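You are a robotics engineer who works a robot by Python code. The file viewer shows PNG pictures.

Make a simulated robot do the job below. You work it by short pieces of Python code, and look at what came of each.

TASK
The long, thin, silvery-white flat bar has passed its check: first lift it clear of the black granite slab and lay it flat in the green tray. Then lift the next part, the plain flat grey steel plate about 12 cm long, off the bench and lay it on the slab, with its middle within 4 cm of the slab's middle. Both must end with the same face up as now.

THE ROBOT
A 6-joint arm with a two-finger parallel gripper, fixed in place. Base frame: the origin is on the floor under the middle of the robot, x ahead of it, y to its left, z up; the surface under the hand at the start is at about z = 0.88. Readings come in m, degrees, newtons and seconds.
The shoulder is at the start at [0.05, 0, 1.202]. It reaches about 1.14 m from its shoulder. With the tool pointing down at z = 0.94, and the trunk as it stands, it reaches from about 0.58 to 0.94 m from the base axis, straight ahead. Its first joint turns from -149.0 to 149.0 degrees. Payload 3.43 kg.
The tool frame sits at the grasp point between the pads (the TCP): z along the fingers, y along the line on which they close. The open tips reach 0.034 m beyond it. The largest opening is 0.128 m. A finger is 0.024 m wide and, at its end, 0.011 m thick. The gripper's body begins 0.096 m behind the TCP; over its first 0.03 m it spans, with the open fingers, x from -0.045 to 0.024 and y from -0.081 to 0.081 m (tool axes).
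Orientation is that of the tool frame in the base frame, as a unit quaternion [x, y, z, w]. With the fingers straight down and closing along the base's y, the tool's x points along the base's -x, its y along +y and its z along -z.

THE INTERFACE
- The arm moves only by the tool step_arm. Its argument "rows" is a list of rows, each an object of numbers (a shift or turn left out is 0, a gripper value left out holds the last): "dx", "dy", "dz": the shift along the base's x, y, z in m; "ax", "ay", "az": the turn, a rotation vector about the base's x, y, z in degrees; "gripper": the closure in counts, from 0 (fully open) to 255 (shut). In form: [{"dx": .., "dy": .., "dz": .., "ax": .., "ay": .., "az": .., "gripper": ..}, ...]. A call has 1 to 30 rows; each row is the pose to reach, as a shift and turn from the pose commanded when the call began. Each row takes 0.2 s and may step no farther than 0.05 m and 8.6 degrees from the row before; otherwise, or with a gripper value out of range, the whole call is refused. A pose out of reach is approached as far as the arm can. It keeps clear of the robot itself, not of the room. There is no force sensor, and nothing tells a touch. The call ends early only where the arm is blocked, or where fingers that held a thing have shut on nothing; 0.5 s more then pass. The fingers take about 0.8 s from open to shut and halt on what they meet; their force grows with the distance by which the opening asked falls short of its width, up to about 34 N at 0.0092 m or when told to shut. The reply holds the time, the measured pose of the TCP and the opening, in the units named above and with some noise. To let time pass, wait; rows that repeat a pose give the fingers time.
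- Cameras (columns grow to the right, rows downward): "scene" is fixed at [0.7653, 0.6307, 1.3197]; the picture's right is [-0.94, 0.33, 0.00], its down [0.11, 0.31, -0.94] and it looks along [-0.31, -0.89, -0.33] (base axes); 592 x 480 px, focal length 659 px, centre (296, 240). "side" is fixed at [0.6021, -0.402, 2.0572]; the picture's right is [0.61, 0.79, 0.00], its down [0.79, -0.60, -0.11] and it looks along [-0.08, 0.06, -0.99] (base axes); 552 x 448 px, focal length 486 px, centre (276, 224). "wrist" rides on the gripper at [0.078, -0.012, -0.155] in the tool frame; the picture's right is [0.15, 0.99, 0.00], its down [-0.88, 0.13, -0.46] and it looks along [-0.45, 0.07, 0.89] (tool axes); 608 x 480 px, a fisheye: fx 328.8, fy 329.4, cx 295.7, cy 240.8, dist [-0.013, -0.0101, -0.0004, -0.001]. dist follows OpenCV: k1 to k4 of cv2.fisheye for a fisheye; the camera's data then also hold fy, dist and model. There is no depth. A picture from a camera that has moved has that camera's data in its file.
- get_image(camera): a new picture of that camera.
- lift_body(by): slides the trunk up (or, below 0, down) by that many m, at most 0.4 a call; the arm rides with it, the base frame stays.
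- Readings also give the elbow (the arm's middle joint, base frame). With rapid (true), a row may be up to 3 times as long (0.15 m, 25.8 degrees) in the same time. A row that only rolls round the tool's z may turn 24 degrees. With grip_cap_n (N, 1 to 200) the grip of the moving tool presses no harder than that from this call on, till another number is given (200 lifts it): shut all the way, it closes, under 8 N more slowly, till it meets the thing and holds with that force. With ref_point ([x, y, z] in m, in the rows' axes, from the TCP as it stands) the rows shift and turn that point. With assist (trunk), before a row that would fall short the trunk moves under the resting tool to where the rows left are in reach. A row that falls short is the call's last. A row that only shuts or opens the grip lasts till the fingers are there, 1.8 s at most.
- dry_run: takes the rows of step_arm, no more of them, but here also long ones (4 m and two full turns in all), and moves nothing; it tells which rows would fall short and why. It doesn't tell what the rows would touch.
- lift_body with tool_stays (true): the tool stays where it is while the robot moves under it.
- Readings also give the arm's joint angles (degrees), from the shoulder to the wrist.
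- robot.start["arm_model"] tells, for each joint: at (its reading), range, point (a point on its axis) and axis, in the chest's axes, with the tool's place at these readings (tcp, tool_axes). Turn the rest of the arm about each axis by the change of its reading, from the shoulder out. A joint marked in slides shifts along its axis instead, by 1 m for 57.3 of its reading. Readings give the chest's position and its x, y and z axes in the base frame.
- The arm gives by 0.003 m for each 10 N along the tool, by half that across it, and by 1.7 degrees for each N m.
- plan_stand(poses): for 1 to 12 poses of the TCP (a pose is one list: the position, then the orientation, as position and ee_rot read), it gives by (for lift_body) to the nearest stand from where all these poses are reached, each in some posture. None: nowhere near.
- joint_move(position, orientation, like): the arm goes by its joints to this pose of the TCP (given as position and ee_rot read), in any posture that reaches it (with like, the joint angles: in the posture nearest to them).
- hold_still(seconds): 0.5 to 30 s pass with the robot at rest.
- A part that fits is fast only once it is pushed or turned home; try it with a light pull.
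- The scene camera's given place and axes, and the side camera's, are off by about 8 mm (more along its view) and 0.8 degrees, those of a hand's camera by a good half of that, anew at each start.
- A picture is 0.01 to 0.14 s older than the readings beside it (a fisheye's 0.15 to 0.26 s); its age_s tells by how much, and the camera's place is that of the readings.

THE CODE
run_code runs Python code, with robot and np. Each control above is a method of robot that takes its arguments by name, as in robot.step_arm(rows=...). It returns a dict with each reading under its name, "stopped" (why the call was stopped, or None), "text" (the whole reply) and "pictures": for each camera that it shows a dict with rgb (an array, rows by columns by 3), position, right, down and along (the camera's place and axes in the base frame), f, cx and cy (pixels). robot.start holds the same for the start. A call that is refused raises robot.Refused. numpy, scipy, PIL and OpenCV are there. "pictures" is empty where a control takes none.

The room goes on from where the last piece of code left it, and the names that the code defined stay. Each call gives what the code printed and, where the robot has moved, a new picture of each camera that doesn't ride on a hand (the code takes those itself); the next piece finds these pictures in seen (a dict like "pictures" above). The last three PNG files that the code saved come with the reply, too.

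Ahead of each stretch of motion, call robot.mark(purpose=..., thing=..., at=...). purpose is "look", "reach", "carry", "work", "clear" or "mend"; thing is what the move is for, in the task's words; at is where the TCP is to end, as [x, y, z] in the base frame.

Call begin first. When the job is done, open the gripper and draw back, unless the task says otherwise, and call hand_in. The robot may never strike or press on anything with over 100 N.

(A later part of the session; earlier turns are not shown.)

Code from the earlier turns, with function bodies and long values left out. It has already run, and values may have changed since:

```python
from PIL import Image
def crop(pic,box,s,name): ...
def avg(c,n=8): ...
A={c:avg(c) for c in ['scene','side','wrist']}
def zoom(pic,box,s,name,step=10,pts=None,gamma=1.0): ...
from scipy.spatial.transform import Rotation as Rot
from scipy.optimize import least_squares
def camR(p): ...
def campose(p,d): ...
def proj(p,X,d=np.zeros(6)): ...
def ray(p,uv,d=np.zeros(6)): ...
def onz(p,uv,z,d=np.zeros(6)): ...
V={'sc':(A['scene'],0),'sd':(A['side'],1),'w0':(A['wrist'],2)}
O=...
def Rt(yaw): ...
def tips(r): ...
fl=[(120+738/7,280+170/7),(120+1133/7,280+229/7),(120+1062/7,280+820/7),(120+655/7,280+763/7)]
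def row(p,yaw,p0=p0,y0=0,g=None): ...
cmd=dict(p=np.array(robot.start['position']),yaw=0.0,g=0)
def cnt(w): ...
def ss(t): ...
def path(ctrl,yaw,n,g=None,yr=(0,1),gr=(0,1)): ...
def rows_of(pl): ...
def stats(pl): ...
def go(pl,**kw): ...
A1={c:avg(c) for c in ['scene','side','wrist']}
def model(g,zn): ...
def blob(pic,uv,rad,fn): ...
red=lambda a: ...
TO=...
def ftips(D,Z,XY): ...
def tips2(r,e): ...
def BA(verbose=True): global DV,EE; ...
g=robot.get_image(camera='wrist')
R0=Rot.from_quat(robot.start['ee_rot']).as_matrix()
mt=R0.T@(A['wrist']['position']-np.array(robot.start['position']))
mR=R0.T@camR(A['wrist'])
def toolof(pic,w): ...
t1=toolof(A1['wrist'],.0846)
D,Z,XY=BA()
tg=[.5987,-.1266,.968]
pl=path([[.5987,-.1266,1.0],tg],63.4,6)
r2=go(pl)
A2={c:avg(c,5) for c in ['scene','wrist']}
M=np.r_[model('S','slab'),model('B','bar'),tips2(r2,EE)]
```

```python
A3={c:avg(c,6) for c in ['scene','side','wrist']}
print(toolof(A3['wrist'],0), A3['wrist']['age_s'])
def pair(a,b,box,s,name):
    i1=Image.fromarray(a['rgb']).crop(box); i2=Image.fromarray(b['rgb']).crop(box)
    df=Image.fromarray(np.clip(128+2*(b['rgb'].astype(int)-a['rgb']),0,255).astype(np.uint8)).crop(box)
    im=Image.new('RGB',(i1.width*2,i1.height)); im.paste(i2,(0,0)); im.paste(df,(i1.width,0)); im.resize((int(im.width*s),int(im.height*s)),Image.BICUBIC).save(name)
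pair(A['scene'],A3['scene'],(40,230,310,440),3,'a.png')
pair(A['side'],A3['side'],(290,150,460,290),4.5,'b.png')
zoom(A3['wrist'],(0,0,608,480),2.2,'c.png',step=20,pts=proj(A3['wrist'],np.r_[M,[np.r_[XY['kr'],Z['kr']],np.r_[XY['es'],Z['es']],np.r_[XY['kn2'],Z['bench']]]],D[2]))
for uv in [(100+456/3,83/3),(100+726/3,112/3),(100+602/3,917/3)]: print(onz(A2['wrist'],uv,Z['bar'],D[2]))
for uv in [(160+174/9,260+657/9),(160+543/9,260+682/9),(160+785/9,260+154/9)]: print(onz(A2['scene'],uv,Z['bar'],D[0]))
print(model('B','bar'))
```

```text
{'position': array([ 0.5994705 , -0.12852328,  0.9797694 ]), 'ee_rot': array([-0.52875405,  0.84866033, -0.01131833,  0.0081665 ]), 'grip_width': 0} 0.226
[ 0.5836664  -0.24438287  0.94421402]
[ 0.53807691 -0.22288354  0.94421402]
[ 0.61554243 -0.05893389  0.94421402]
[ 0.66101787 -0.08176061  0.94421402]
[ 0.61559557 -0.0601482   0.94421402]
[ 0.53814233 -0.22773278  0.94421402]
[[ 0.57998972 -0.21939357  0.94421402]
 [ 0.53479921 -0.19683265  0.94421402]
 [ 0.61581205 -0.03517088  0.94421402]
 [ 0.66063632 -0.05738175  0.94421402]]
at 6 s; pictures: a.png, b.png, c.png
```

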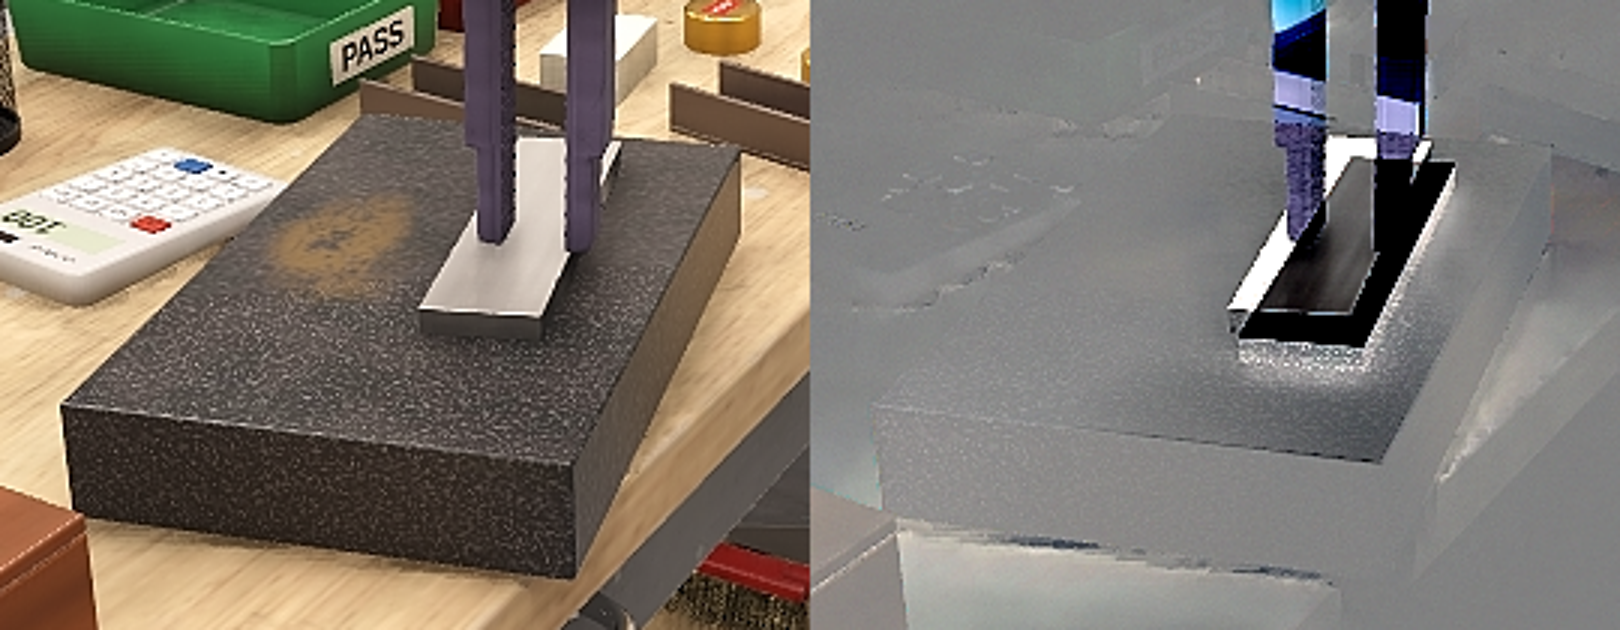

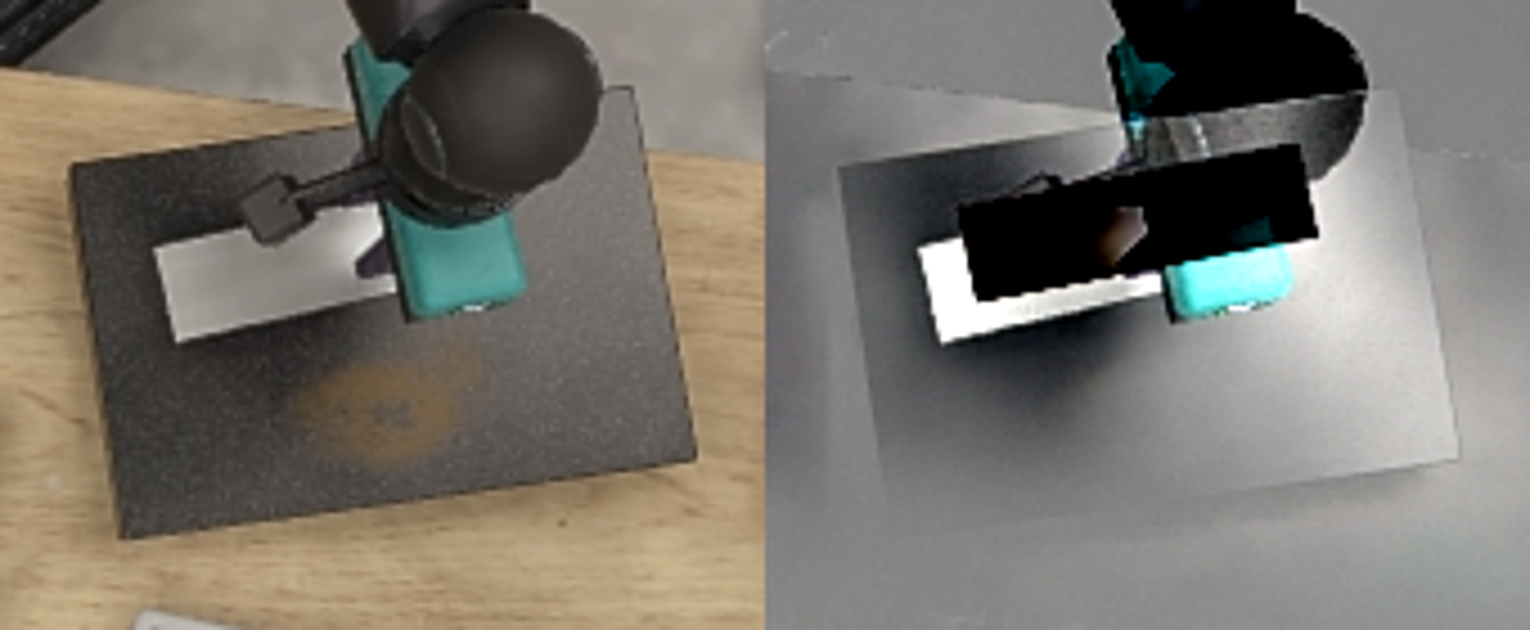

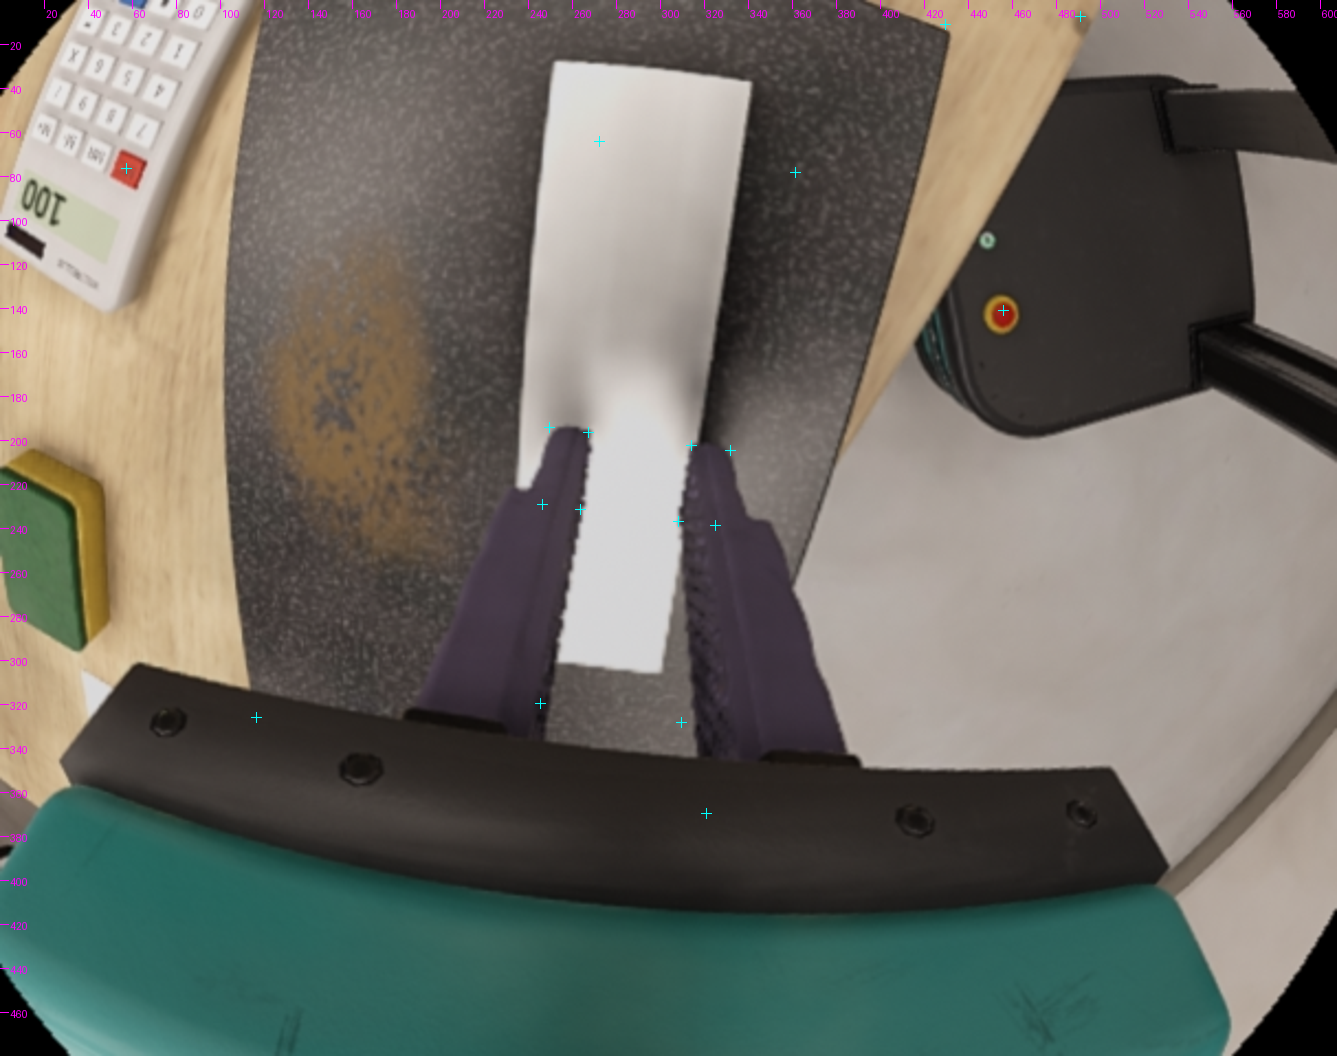

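```python
cmd['p']=np.array([.5998,-.1282,.9798]); cmd['yaw']=63.8
cmd['R']=Rot.from_quat([-0.5284,0.8488,-0.0122,0.0086])
def rows_of(pl):
    out=[]; n=len(pl)
    tilt=(cmd['R']*Rt(cmd['yaw']).inv()).as_rotvec()
    for i,(p,y,g) in enumerate(pl):
        R=Rot.from_rotvec(tilt*(1-ss((i+1)/max(1,min(n,5)))))*Rt(y)
        a=(R*cmd['R'].inv()).as_rotvec(degrees=True); d=np.array(p)-cmd['p']
        r=dict(zip(['dx','dy','dz','ax','ay','az'],map(float,np.r_[d,a])))
        if g is not None: r['gripper']=float(g)
        out.append(r)
    return out
def go(pl,**kw):
    stats(pl); r=robot.step_arm(rows=rows_of(pl),**kw)
    for a in pl:
        if a[2] is not None: cmd['g']=a[2]
    if r['stopped']:
        cmd['p']=np.array(r['position']); cmd['R']=Rot.from_quat(r['ee_rot']); cmd['yaw']=(cmd['R']*Rt(0).inv()).as_euler('xyz',degrees=True)[2]
    else:
        cmd['p']=np.array(pl[-1][0]); cmd['yaw']=pl[-1][1]; cmd['R']=Rt(cmd['yaw'])
    print(r['text']); print('cmd',cmd['p'],cmd['yaw'],'err',(np.array(r['position'])-cmd['p']).round(4),(Rot.from_quat(r['ee_rot'])*Rt(cmd['yaw']).inv()).as_rotvec(degrees=True).round(2)); return r
tg=[.600,-.152,.998]
robot.mark(purpose='mend',thing='silvery-white flat bar',at=tg)
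pl=path([[.5998,-.1282,1.002],tg],64.6,6)
pl=[(p,y,(cnt(.09) if i>=2 else None)) for i,(p,y,g) in enumerate(pl)]
pl[0]=(pl[0][0],pl[0][1],cnt(.026))
r3=go(pl)
A4={c:avg(c,5) for c in ['scene','wrist']}
t4=toolof(A4['wrist'],r3['grip_width']); print(t4)
M=np.r_[model('S','slab'),tips2(t4,EE)]
zoom(A4['wrist'],(100,0,500,400),3,'a.png',step=20,pts=proj(A4['wrist'],M,D[2]))
zoom(A4['scene'],(160,260,280,370),9,'b.png',gamma=.7,pts=proj(A4['scene'],M,D[0]))
```

```text
max step 0.0085 0.19
time: 7.4
position: [0.6006, -0.152, 1.0003]
ee_rot: [-0.536, 0.844, 0.0, -0.001]
grip_width: 0.0895
joint angles: [15.5, 94.4, 0.0, 3.1, 0.0, -94.4, -80.2]
elbow: [0.504, -0.1247, 1.2367]
joints allow a turn about the tool's z of: [250.0, -90.0]
trunk travel left (down, up): [-0.677, 0.033]
chest position: [0.0004, 0.0009, 1.2013]
chest axes: [[1.0, 0.0001, 0.0001], [-0.0001, 1.0, 0.0], [-0.0001, 0.0, 1.0]]
cmd [ 0.6   -0.152  0.998] 64.6 err [0.0006 0.     0.0023] [-0.06  0.1   0.24]
{'position': array([ 0.59946162, -0.15351569,  0.99927952]), 'ee_rot': array([-5.36797212e-01,  8.43710845e-01,  5.61822767e-04, -6.69815471e-04]), 'grip_width': 0.0895}
at 7 s; pictures: scene, side, a.png, b.png
```

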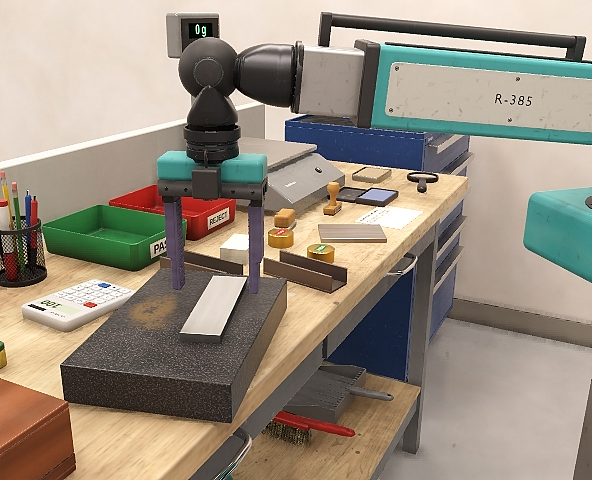

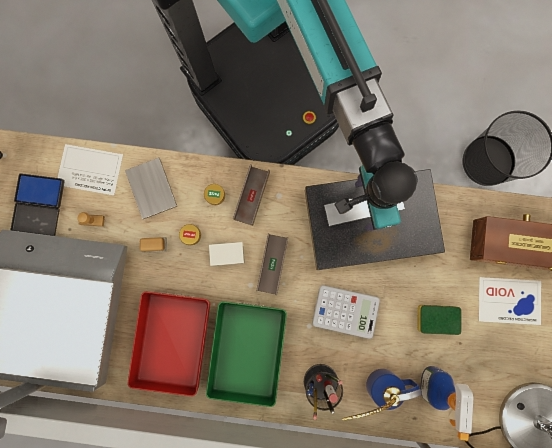

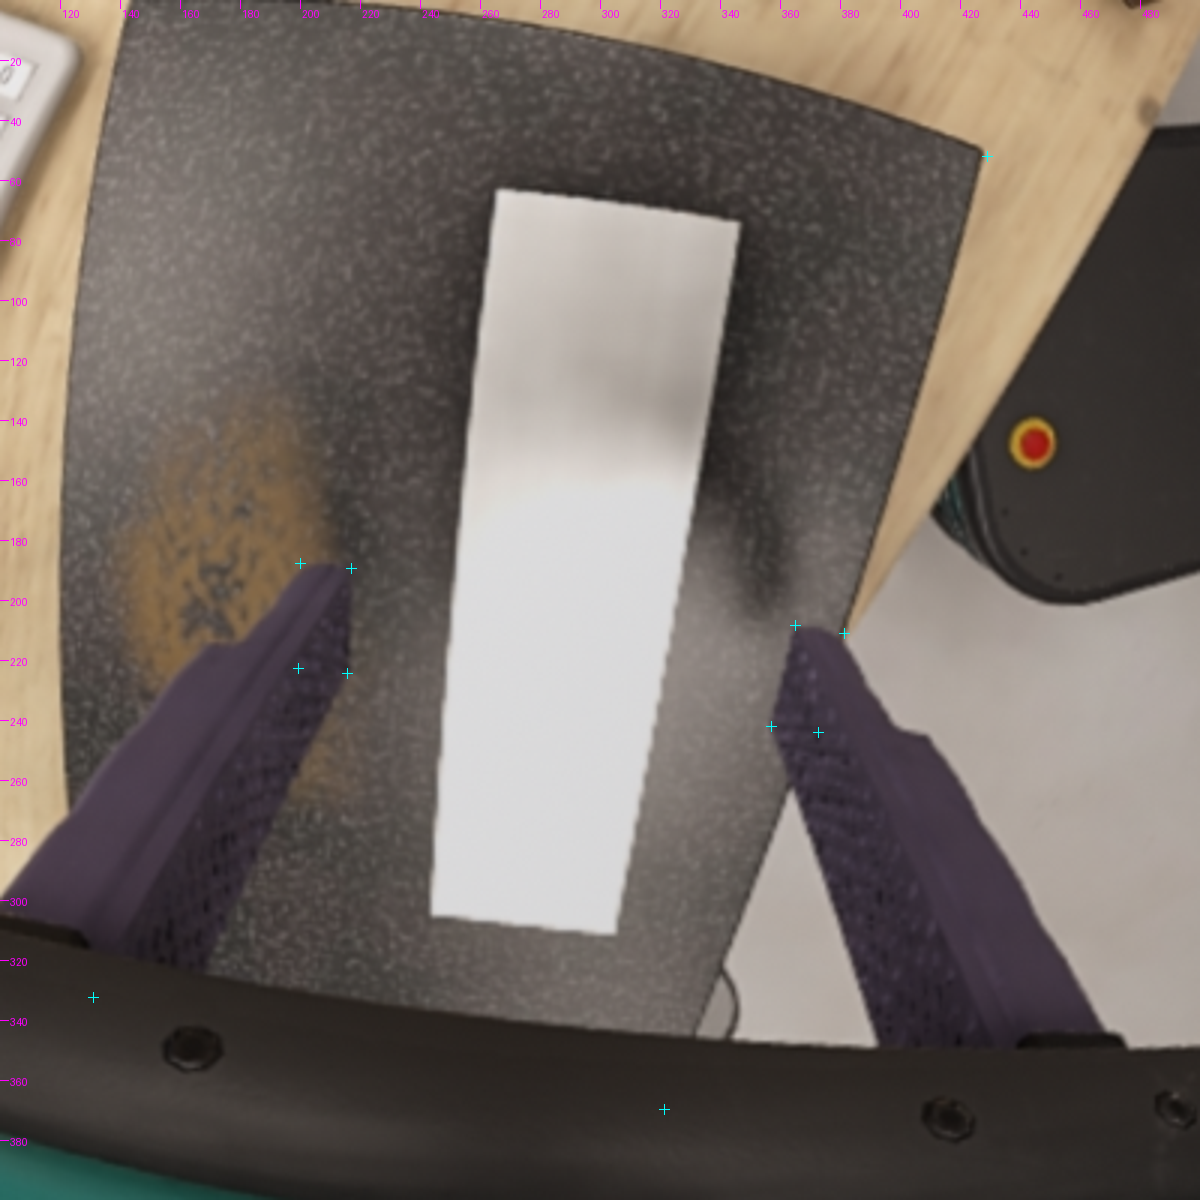

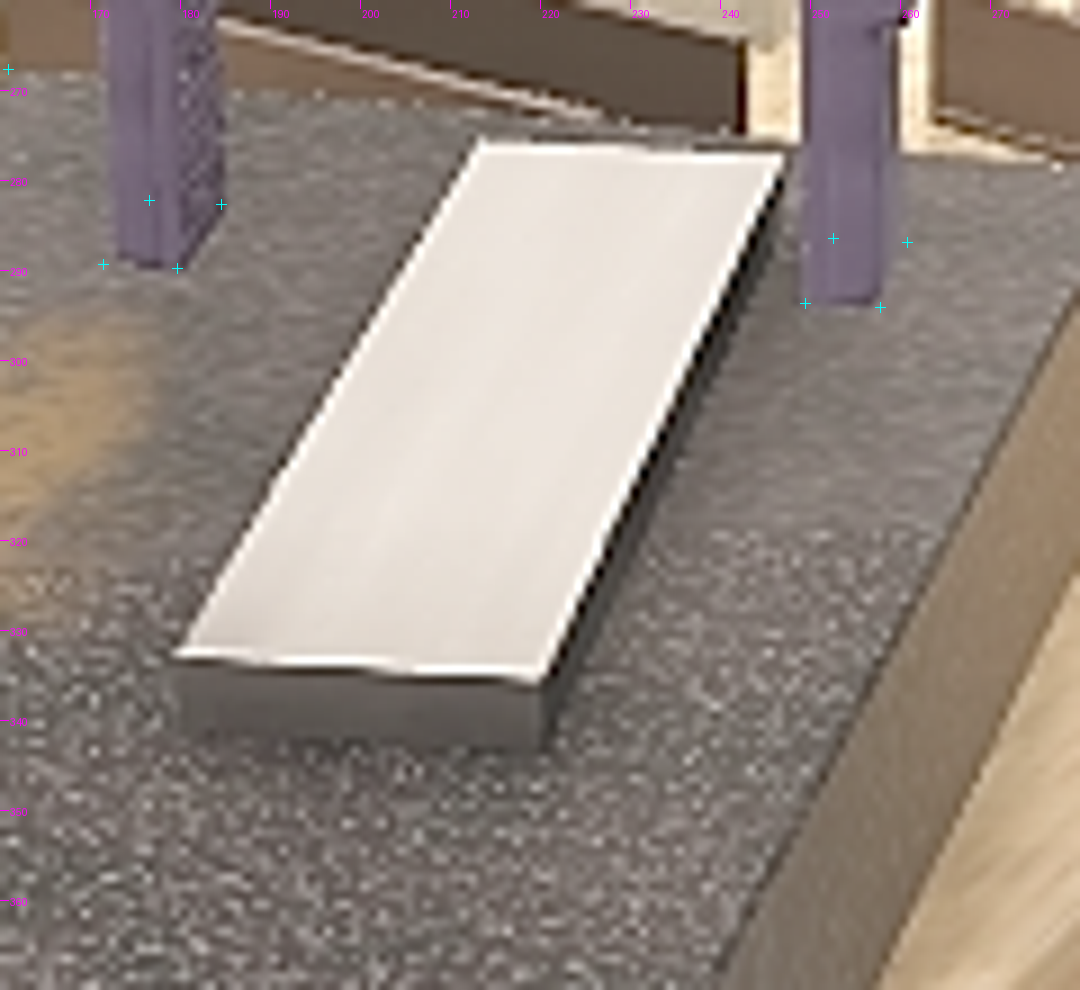

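```python
V['w2']=(A3['wrist'],2); V['w4']=(A4['wrist'],2)
z3=lambda x,y:(100+x/3,y/3); z9=lambda x,y:(160+x/9,260+y/9)
O[('F1','bar')]=dict(w2=z3(456,83),w4=z3(497,188),sc=z9(478,142),sd=(290+176/4.5,150+343/4.5))
O[('F2','bar')]=dict(w2=z3(726,112),w4=z3(741,222),sc=z9(785,155),sd=(290+156/4.5,150+248/4.5))
O[('F3','bar')]=dict(w2=z3(602,917),w4=z3(615,935),sc=z9(543,683))
O[('F4','bar')]=dict(w4=z3(431,914),sc=z9(174,657))
O[('F3','slab')]=dict(sc=z9(545,756));O[('F4','slab')]=dict(sc=z9(177,729))
O[('S2','slab')].update(w2=z3(996,43),w4=z3(984,150))
O[('kn2','bench')].update(w2=z3(1175,33),w4=z3(1148,111))
O[('kr','kr')]['w2']=blob(A3['wrist'],(58,77),12,red)
O[('kr','kr')]['w4']=blob(A4['wrist'],proj(A4['wrist'],np.r_[XY['kr'],Z['kr']],D[2]),13,red)
O[('es','es')].update(w2=blob(A3['wrist'],(456,143),11,red),w4=blob(A4['wrist'],(445,148),11,red))
t3=toolof(A3['wrist'],.0259)
TO+=[(t4,'sc',{1:z9(181,270),5:z9(803,305),0:z9(226,205)},.7),(t3,'sc',{1:z9(424,467),5:z9(621,487),0:z9(468,402)},.7)]
D,Z,XY=BA()
```

```text
('S3', 'bench') sc [0.  1.2]
('S2', 'bench') sc [-0.4  1.9]
('kn2', 'bench') sc [-0.8 -1.4]
('kn2', 'bench') w4 [0.5 0.9]
tip 0 sc [-1.1 -1.2]
tip 6 sc [-2.  -0.2]
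tip 2 sd [-0.5  1.1]
tip 3 sd [0. 1.]
cost 66.24997650933773 finger [ 0.0014 -0.0001 -0.    ]
[[  4.93   6.26  -2.27  -0.16  -0.16  -0.89]
 [ -4.13   1.85 -12.94  -0.1   -0.35   0.22]
 [  4.84  -0.88   0.07   0.03   0.     0.41]]
[[-0.08  0.14 -0.05 -0.05 -0.03 -0.07]
 [-0.16  0.06 -0.14 -0.03 -0.12  0.26]
 [-0.65 -0.64 -0.57  0.18 -0.03 -0.19]
 [ 0.44  0.5   0.61 -0.1   0.06  0.18]]
{'bar': (0.9442, 0.0006), 'bench': (0.8814, 0.001), 'box': (0.9572, 0.0009), 'ch': (0.9088, 0.0009), 'es': (0.2821, 0.0193), 'kb': (0.8932, 0.0013), 'kr': (0.8967, 0.0011), 'plate': (0.8897, 0.0011), 'slab': (0.9324, 0.0007), 'wb': (0.909, 0.001)}
S c [ 0.6369 -0.1503] sd [0.001  0.0016] len [0.2005 0.2994 0.1996 0.3015] ang [ 149.9   60.3  -29.6 -119.5]
B c [ 0.5979 -0.1271] sd [0.0005 0.0007] len [0.0505 0.1809 0.0501 0.181 ] ang [ 153.5   63.4  -26.4 -116.4]
P c [ 0.2413 -0.5281] sd [0.0015 0.0021] len [0.1298 0.0897 0.1303 0.09  ] ang [ 163.4   73.8  -16.5 -106.5]
F c [ 0.6    -0.1535] sd [0.0005 0.0007] len [0.0506 0.1817 0.0503 0.1816] ang [ 154.9   65.   -25.2 -114.9]
at 7 s; pictures: none, as the robot has not moved
```

```python
tg=[.600,-.1525,.9673]
robot.mark(purpose='reach',thing='silvery-white flat bar',at=tg)
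r5=go(path([tg],64.7,4))
def look(r,sbox=(160,260,280,370),ss_=9,n=4):
    B={c:avg(c,n) for c in ['scene','side','wrist']}
    t=toolof(B['wrist'],r['grip_width']); print('pose by camera',t['position'].round(4))
    M=tips2(t,EE)
    zoom(B['wrist'],(50,0,550,400),2.6,'a.png',step=20,pts=proj(B['wrist'],M,D[2]))
    zoom(B['scene'],sbox,ss_,'b.png',gamma=.7,pts=proj(B['scene'],M,D[0]))
    return B,t
A5,t5=look(r5)
```

```text
max step 0.0106 0.03
time: 8.7
position: [0.6015, -0.1529, 0.9691]
ee_rot: [-0.535, 0.845, -0.001, -0.001]
grip_width: 0.0895
joint angles: [15.5, 91.3, 0.0, 3.1, -0.1, -91.3, -80.2]
elbow: [0.504, -0.1277, 1.2169]
joints allow a turn about the tool's z of: [250.0, -90.0]
trunk travel left (down, up): [-0.677, 0.033]
chest position: [0.0004, 0.0009, 1.2013]
chest axes: [[1.0, 0.0001, 0.0001], [-0.0001, 1.0, 0.0], [-0.0001, 0.0, 1.0]]
cmd [ 0.6    -0.1525  0.9673] 64.7 err [ 0.0015 -0.0004  0.0018] [-0.16  0.04 -0.02]
pose by camera [ 0.6011 -0.1539  0.9692]
at 9 s; pictures: scene, side, a.png, b.png
```

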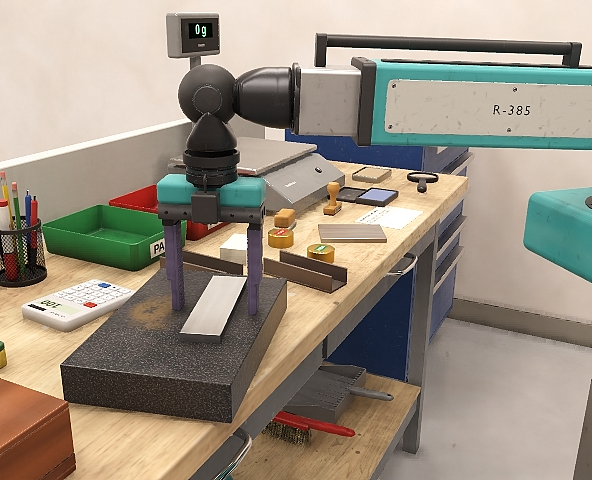

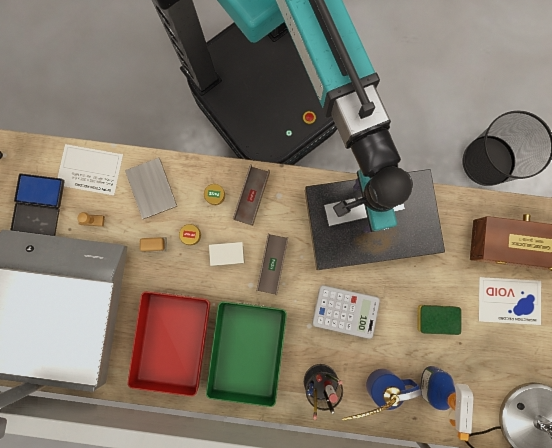

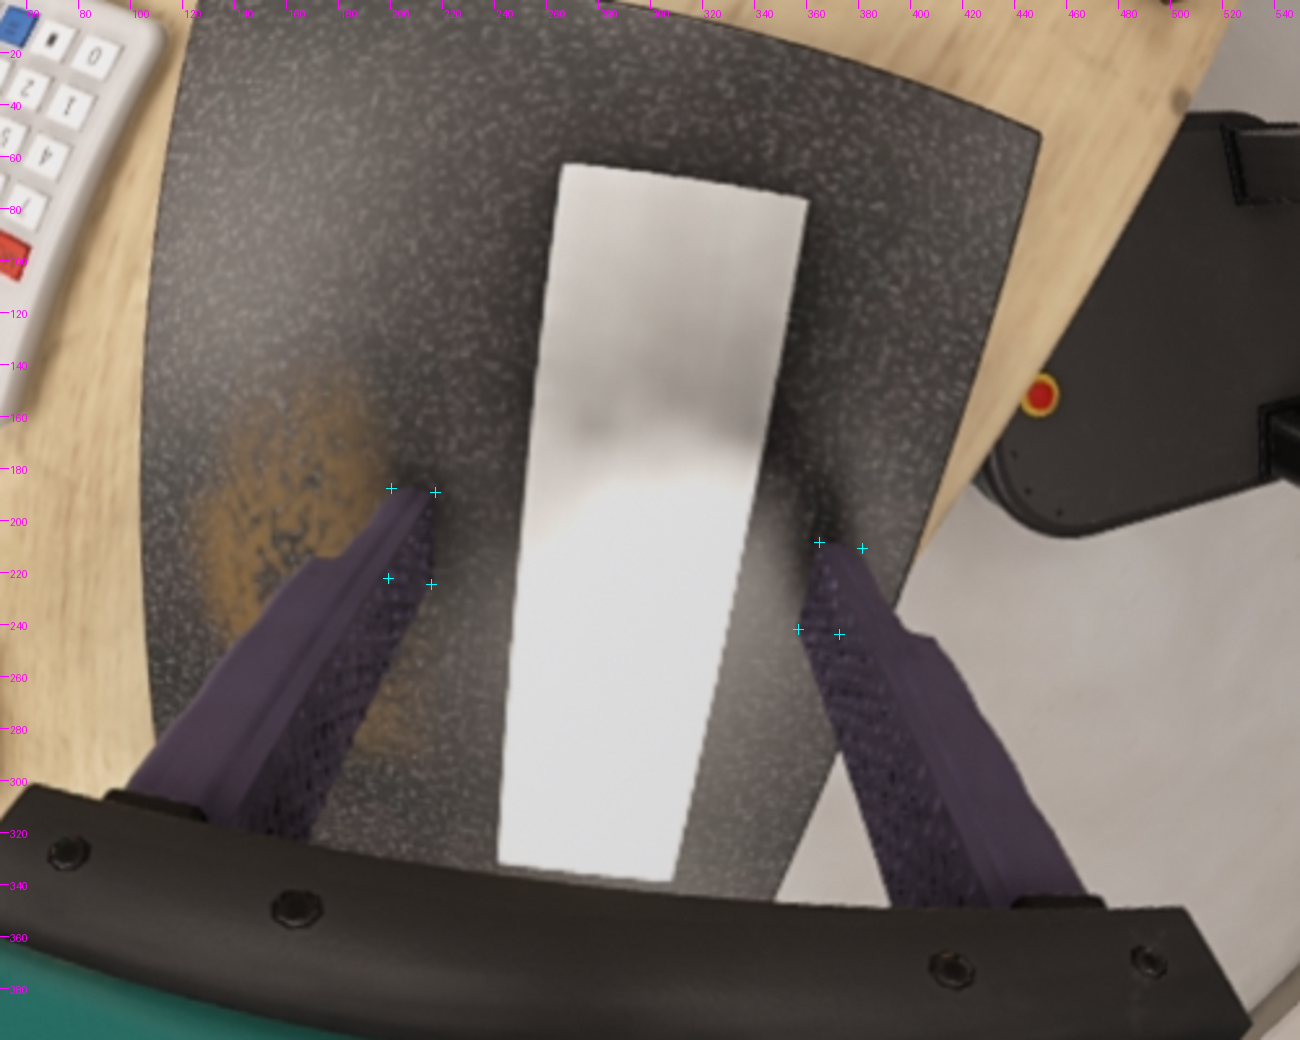

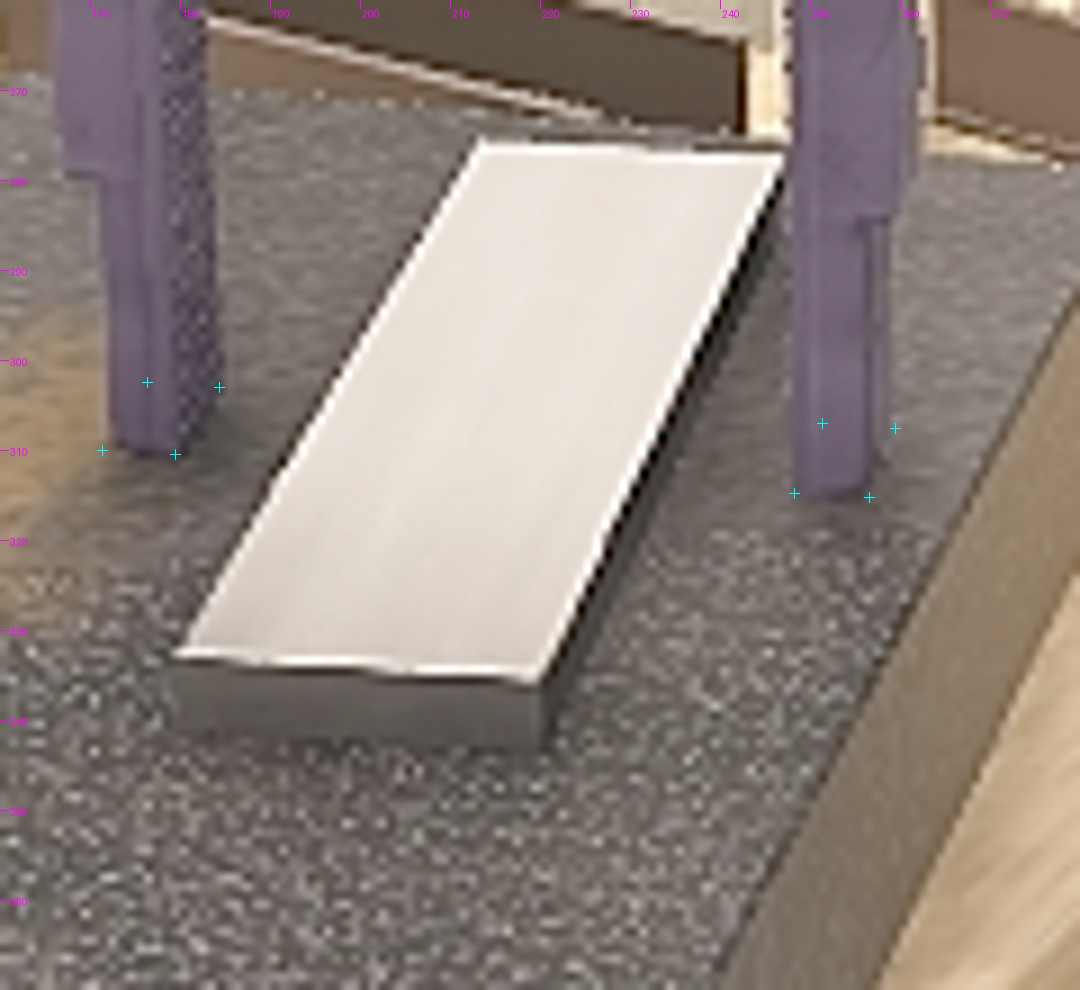

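```python
r6=go([(cmd['p'],cmd['yaw'],255.)])
A6,t6=look(r6)
F=np.array([onz(A['side'],u,Z['bench']+.003,D[1]) for u in fl]); e=np.roll(F,-1,0)-F
print(F.round(4),F.mean(0),np.linalg.norm(e,axis=1),np.degrees(np.arctan2(e[:,1],e[:,0])))
def tri(obs):
    Am=np.zeros((3,3));b=np.zeros(3)
    for p,uv,d in obs:
        C,v=ray(p,uv,d); Q=np.eye(3)-np.outer(v,v); Am+=Q;b+=Q@C
    return np.linalg.solve(Am,b)
print('rim near',tri([(A['scene'],(30+520/5,175+350/5),D[0]),(A['side'],(120+1158/7,280+212/7),D[1])]))
print('rim far',tri([(A['scene'],(30+345/5,175+148/5),D[0]),(A['side'],(120+610/7,280+820/7),D[1])]))
print('floor far',tri([(A['scene'],(30+360/5,175+270/5),D[0]),(A['side'],fl[3],D[1])]))
print('pen cup',onz(A['side'],(322,382),.882,D[1]),'pen top',tri([(A1['scene'],(3,172),D[0]),(A['side'],(315,417),D[1])]))
```

```text
max step 0.0 0.0
time: 10.0
position: [0.6012, -0.1528, 0.9688]
ee_rot: [-0.535, 0.845, -0.001, -0.001]
grip_width: 0.0496
joint angles: [15.5, 91.3, 0.0, 3.0, -0.1, -91.3, -80.2]
elbow: [0.504, -0.1277, 1.2169]
joints allow a turn about the tool's z of: [250.0, -90.0]
trunk travel left (down, up): [-0.677, 0.033]
chest position: [0.0004, 0.0009, 1.2013]
chest axes: [[1.0, 0.0001, 0.0001], [-0.0001, 1.0, 0.0], [-0.0001, 0.0, 1.0]]
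cmd [ 0.6    -0.1525  0.9673] 64.7 err [ 0.0012 -0.0003  0.0015] [-0.16  0.04 -0.02]
pose by camera [ 0.6008 -0.1538  0.969 ]
[[ 0.5796 -0.5538  0.8844]
 [ 0.6786 -0.4582  0.8844]
 [ 0.82   -0.5978  0.8844]
 [ 0.721  -0.6958  0.8844]] [ 0.69980569 -0.57641781  0.88437803] [0.13768622 0.19867288 0.13922309 0.20038269] [  43.99308689  -44.66126854 -135.29081636  134.89083082]
rim near [ 0.67741454 -0.44631724  0.93280493]
rim far [ 0.72161279 -0.70586813  0.93482317]
floor far [ 0.72067057 -0.69537113  0.88604037]
pen cup [ 0.86562808 -0.48214938  0.882     ] pen top [ 0.87356144 -0.52504091  1.05365571]
at 10 s; pictures: scene, side, a.png, b.png
```

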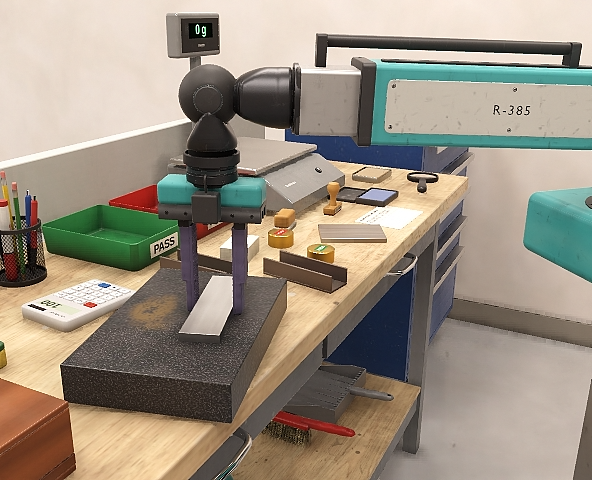

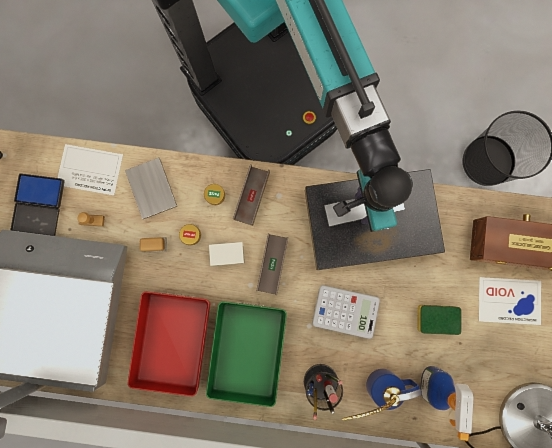

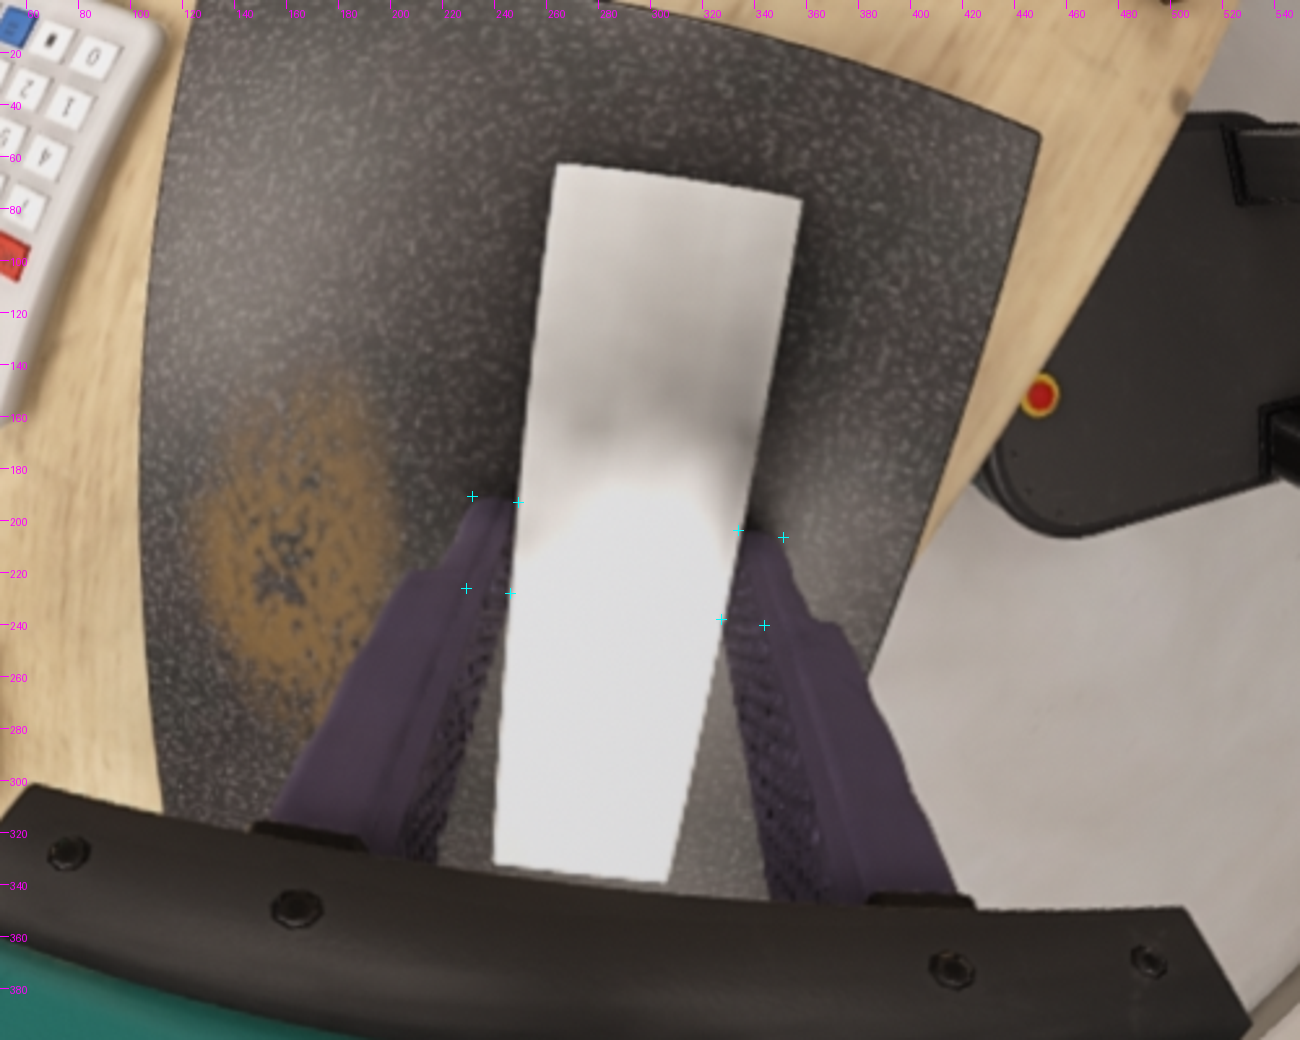

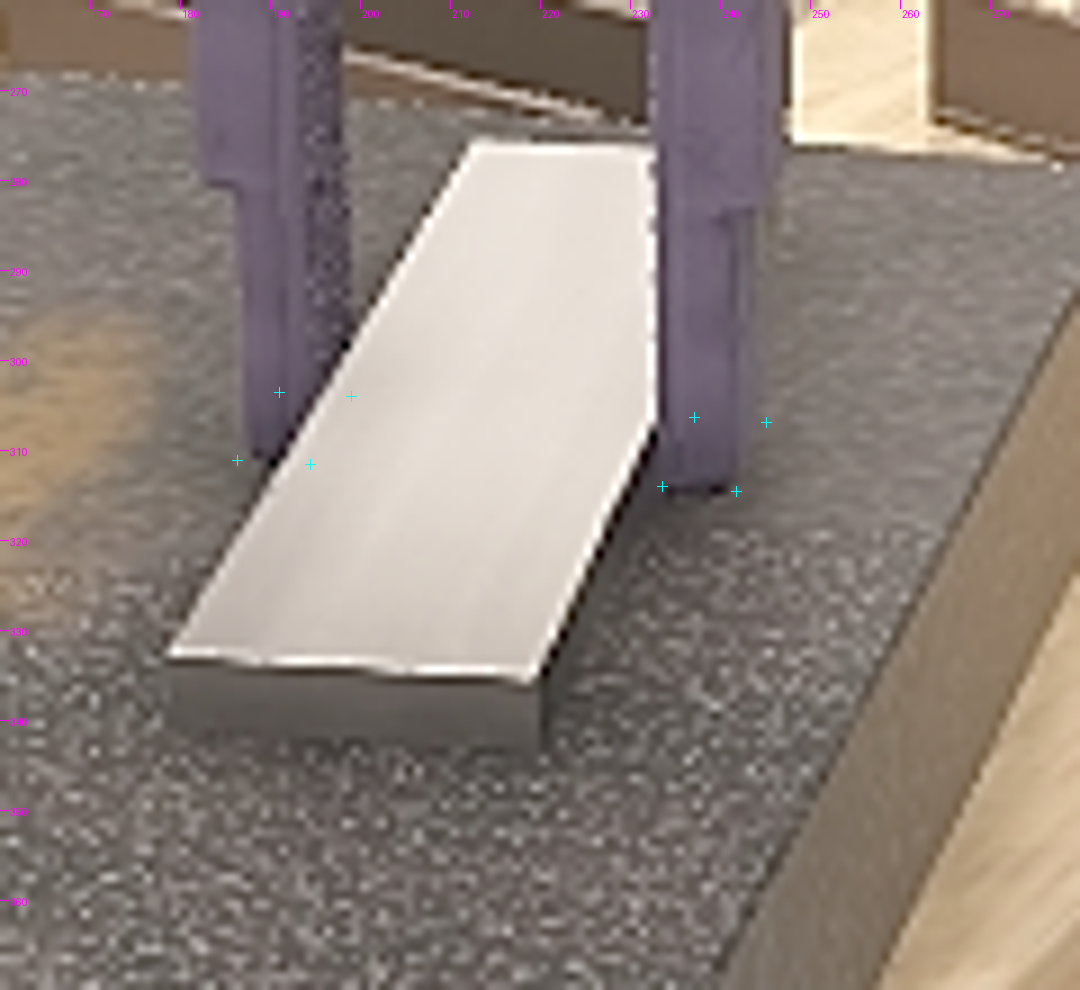

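```python
tg=[.699,-.5755,1.0]
pl=path([[.600,-.1525,1.055],[.604,-.26,1.055],[.64,-.48,1.055],[.699,-.5755,1.045],tg],-44.9,26,yr=(.2,.9))
stats(pl); dr=robot.dry_run(rows=rows_of(pl))['text']; print(dr)
print(np.array([a[0] for a in pl[:7]]).round(4))
if 'every row' in dr:
    robot.mark(purpose='carry',thing='silvery-white flat bar',at=[.699,-.5755,.921])
    r7=go(pl)
    A7,t7=look(r7,(20,150,220,290),6)
    zoom(A7['wrist'],(0,0,608,400),2.4,'a.png',step=20,pts=proj(A7['wrist'],F,D[2]),gamma=.8)
```

```text
max step 0.0306 9.02
every row is in reach
[[ 0.6    -0.1525  0.9696]
 [ 0.6    -0.1526  0.9762]
 [ 0.6    -0.1533  0.9869]
 [ 0.6001 -0.155   1.001 ]
 [ 0.6002 -0.1591  1.0181]
 [ 0.6006 -0.1681  1.0363]
 [ 0.6012 -0.1855  1.0509]]
max step 0.0306 9.02
Traceback (most recent call last):
  File "code19", line 8, in <module>
    r7=go(pl)
  File "code15", line 15, in go
    stats(pl); r=robot.step_arm(rows=rows_of(pl),**kw)
                 ~~~~~~~~~~~~~~^^^^^^^^^^^^^^^^^^^^^^^
Refused: row 13 steps farther than a row can; nothing moved
at 10 s; pictures: scene, side
```

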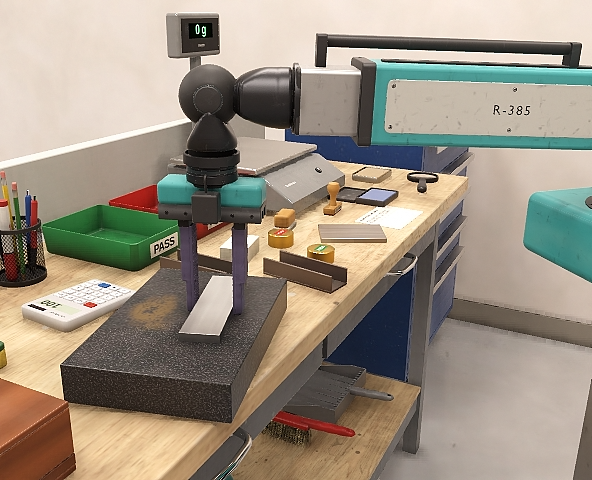

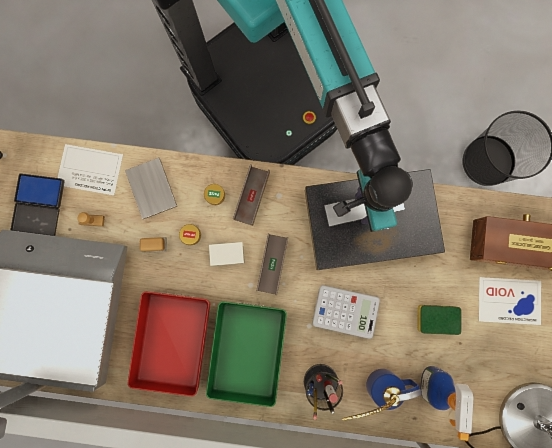

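```python
pl=path([[.600,-.1525,1.05],[.604,-.26,1.05],[.64,-.48,1.05],[.699,-.5755,1.042],tg],-44.9,27,yr=(.15,.92))
robot.mark(purpose='carry',thing='silvery-white flat bar',at=tg)
r7=go(pl)
A7,t7=look(r7,(20,150,220,290),6)
zoom(A7['wrist'],(0,0,608,400),2.4,'a.png',step=20,pts=proj(A7['wrist'],F,D[2]),gamma=.8)
```

```text
max step 0.0291 7.9
time: 15.7
position: [0.7006, -0.5767, 1.0013]
ee_rot: [0.384, 0.924, 0.002, -0.001]
grip_width: 0.0496
joint angles: [41.6, 93.0, 0.0, 20.1, 0.2, -93.1, 3.5]
elbow: [0.6247, -0.5099, 1.2417]
joints allow a turn about the tool's z of: [160.0, -170.0]
trunk travel left (down, up): [-0.677, 0.033]
chest position: [0.0006, 0.0008, 1.2013]
chest axes: [[1.0, 0.0001, -0.0001], [-0.0001, 1.0, 0.0001], [0.0001, -0.0001, 1.0]]
cmd [ 0.699  -0.5755  1.    ] -44.89999999999999 err [ 0.0016 -0.0012  0.0013] [ 0.26  0.02 -0.23]
pose by camera [ 0.702  -0.5785  1.0008]
at 16 s; pictures: scene, side, b.png, a.png
```

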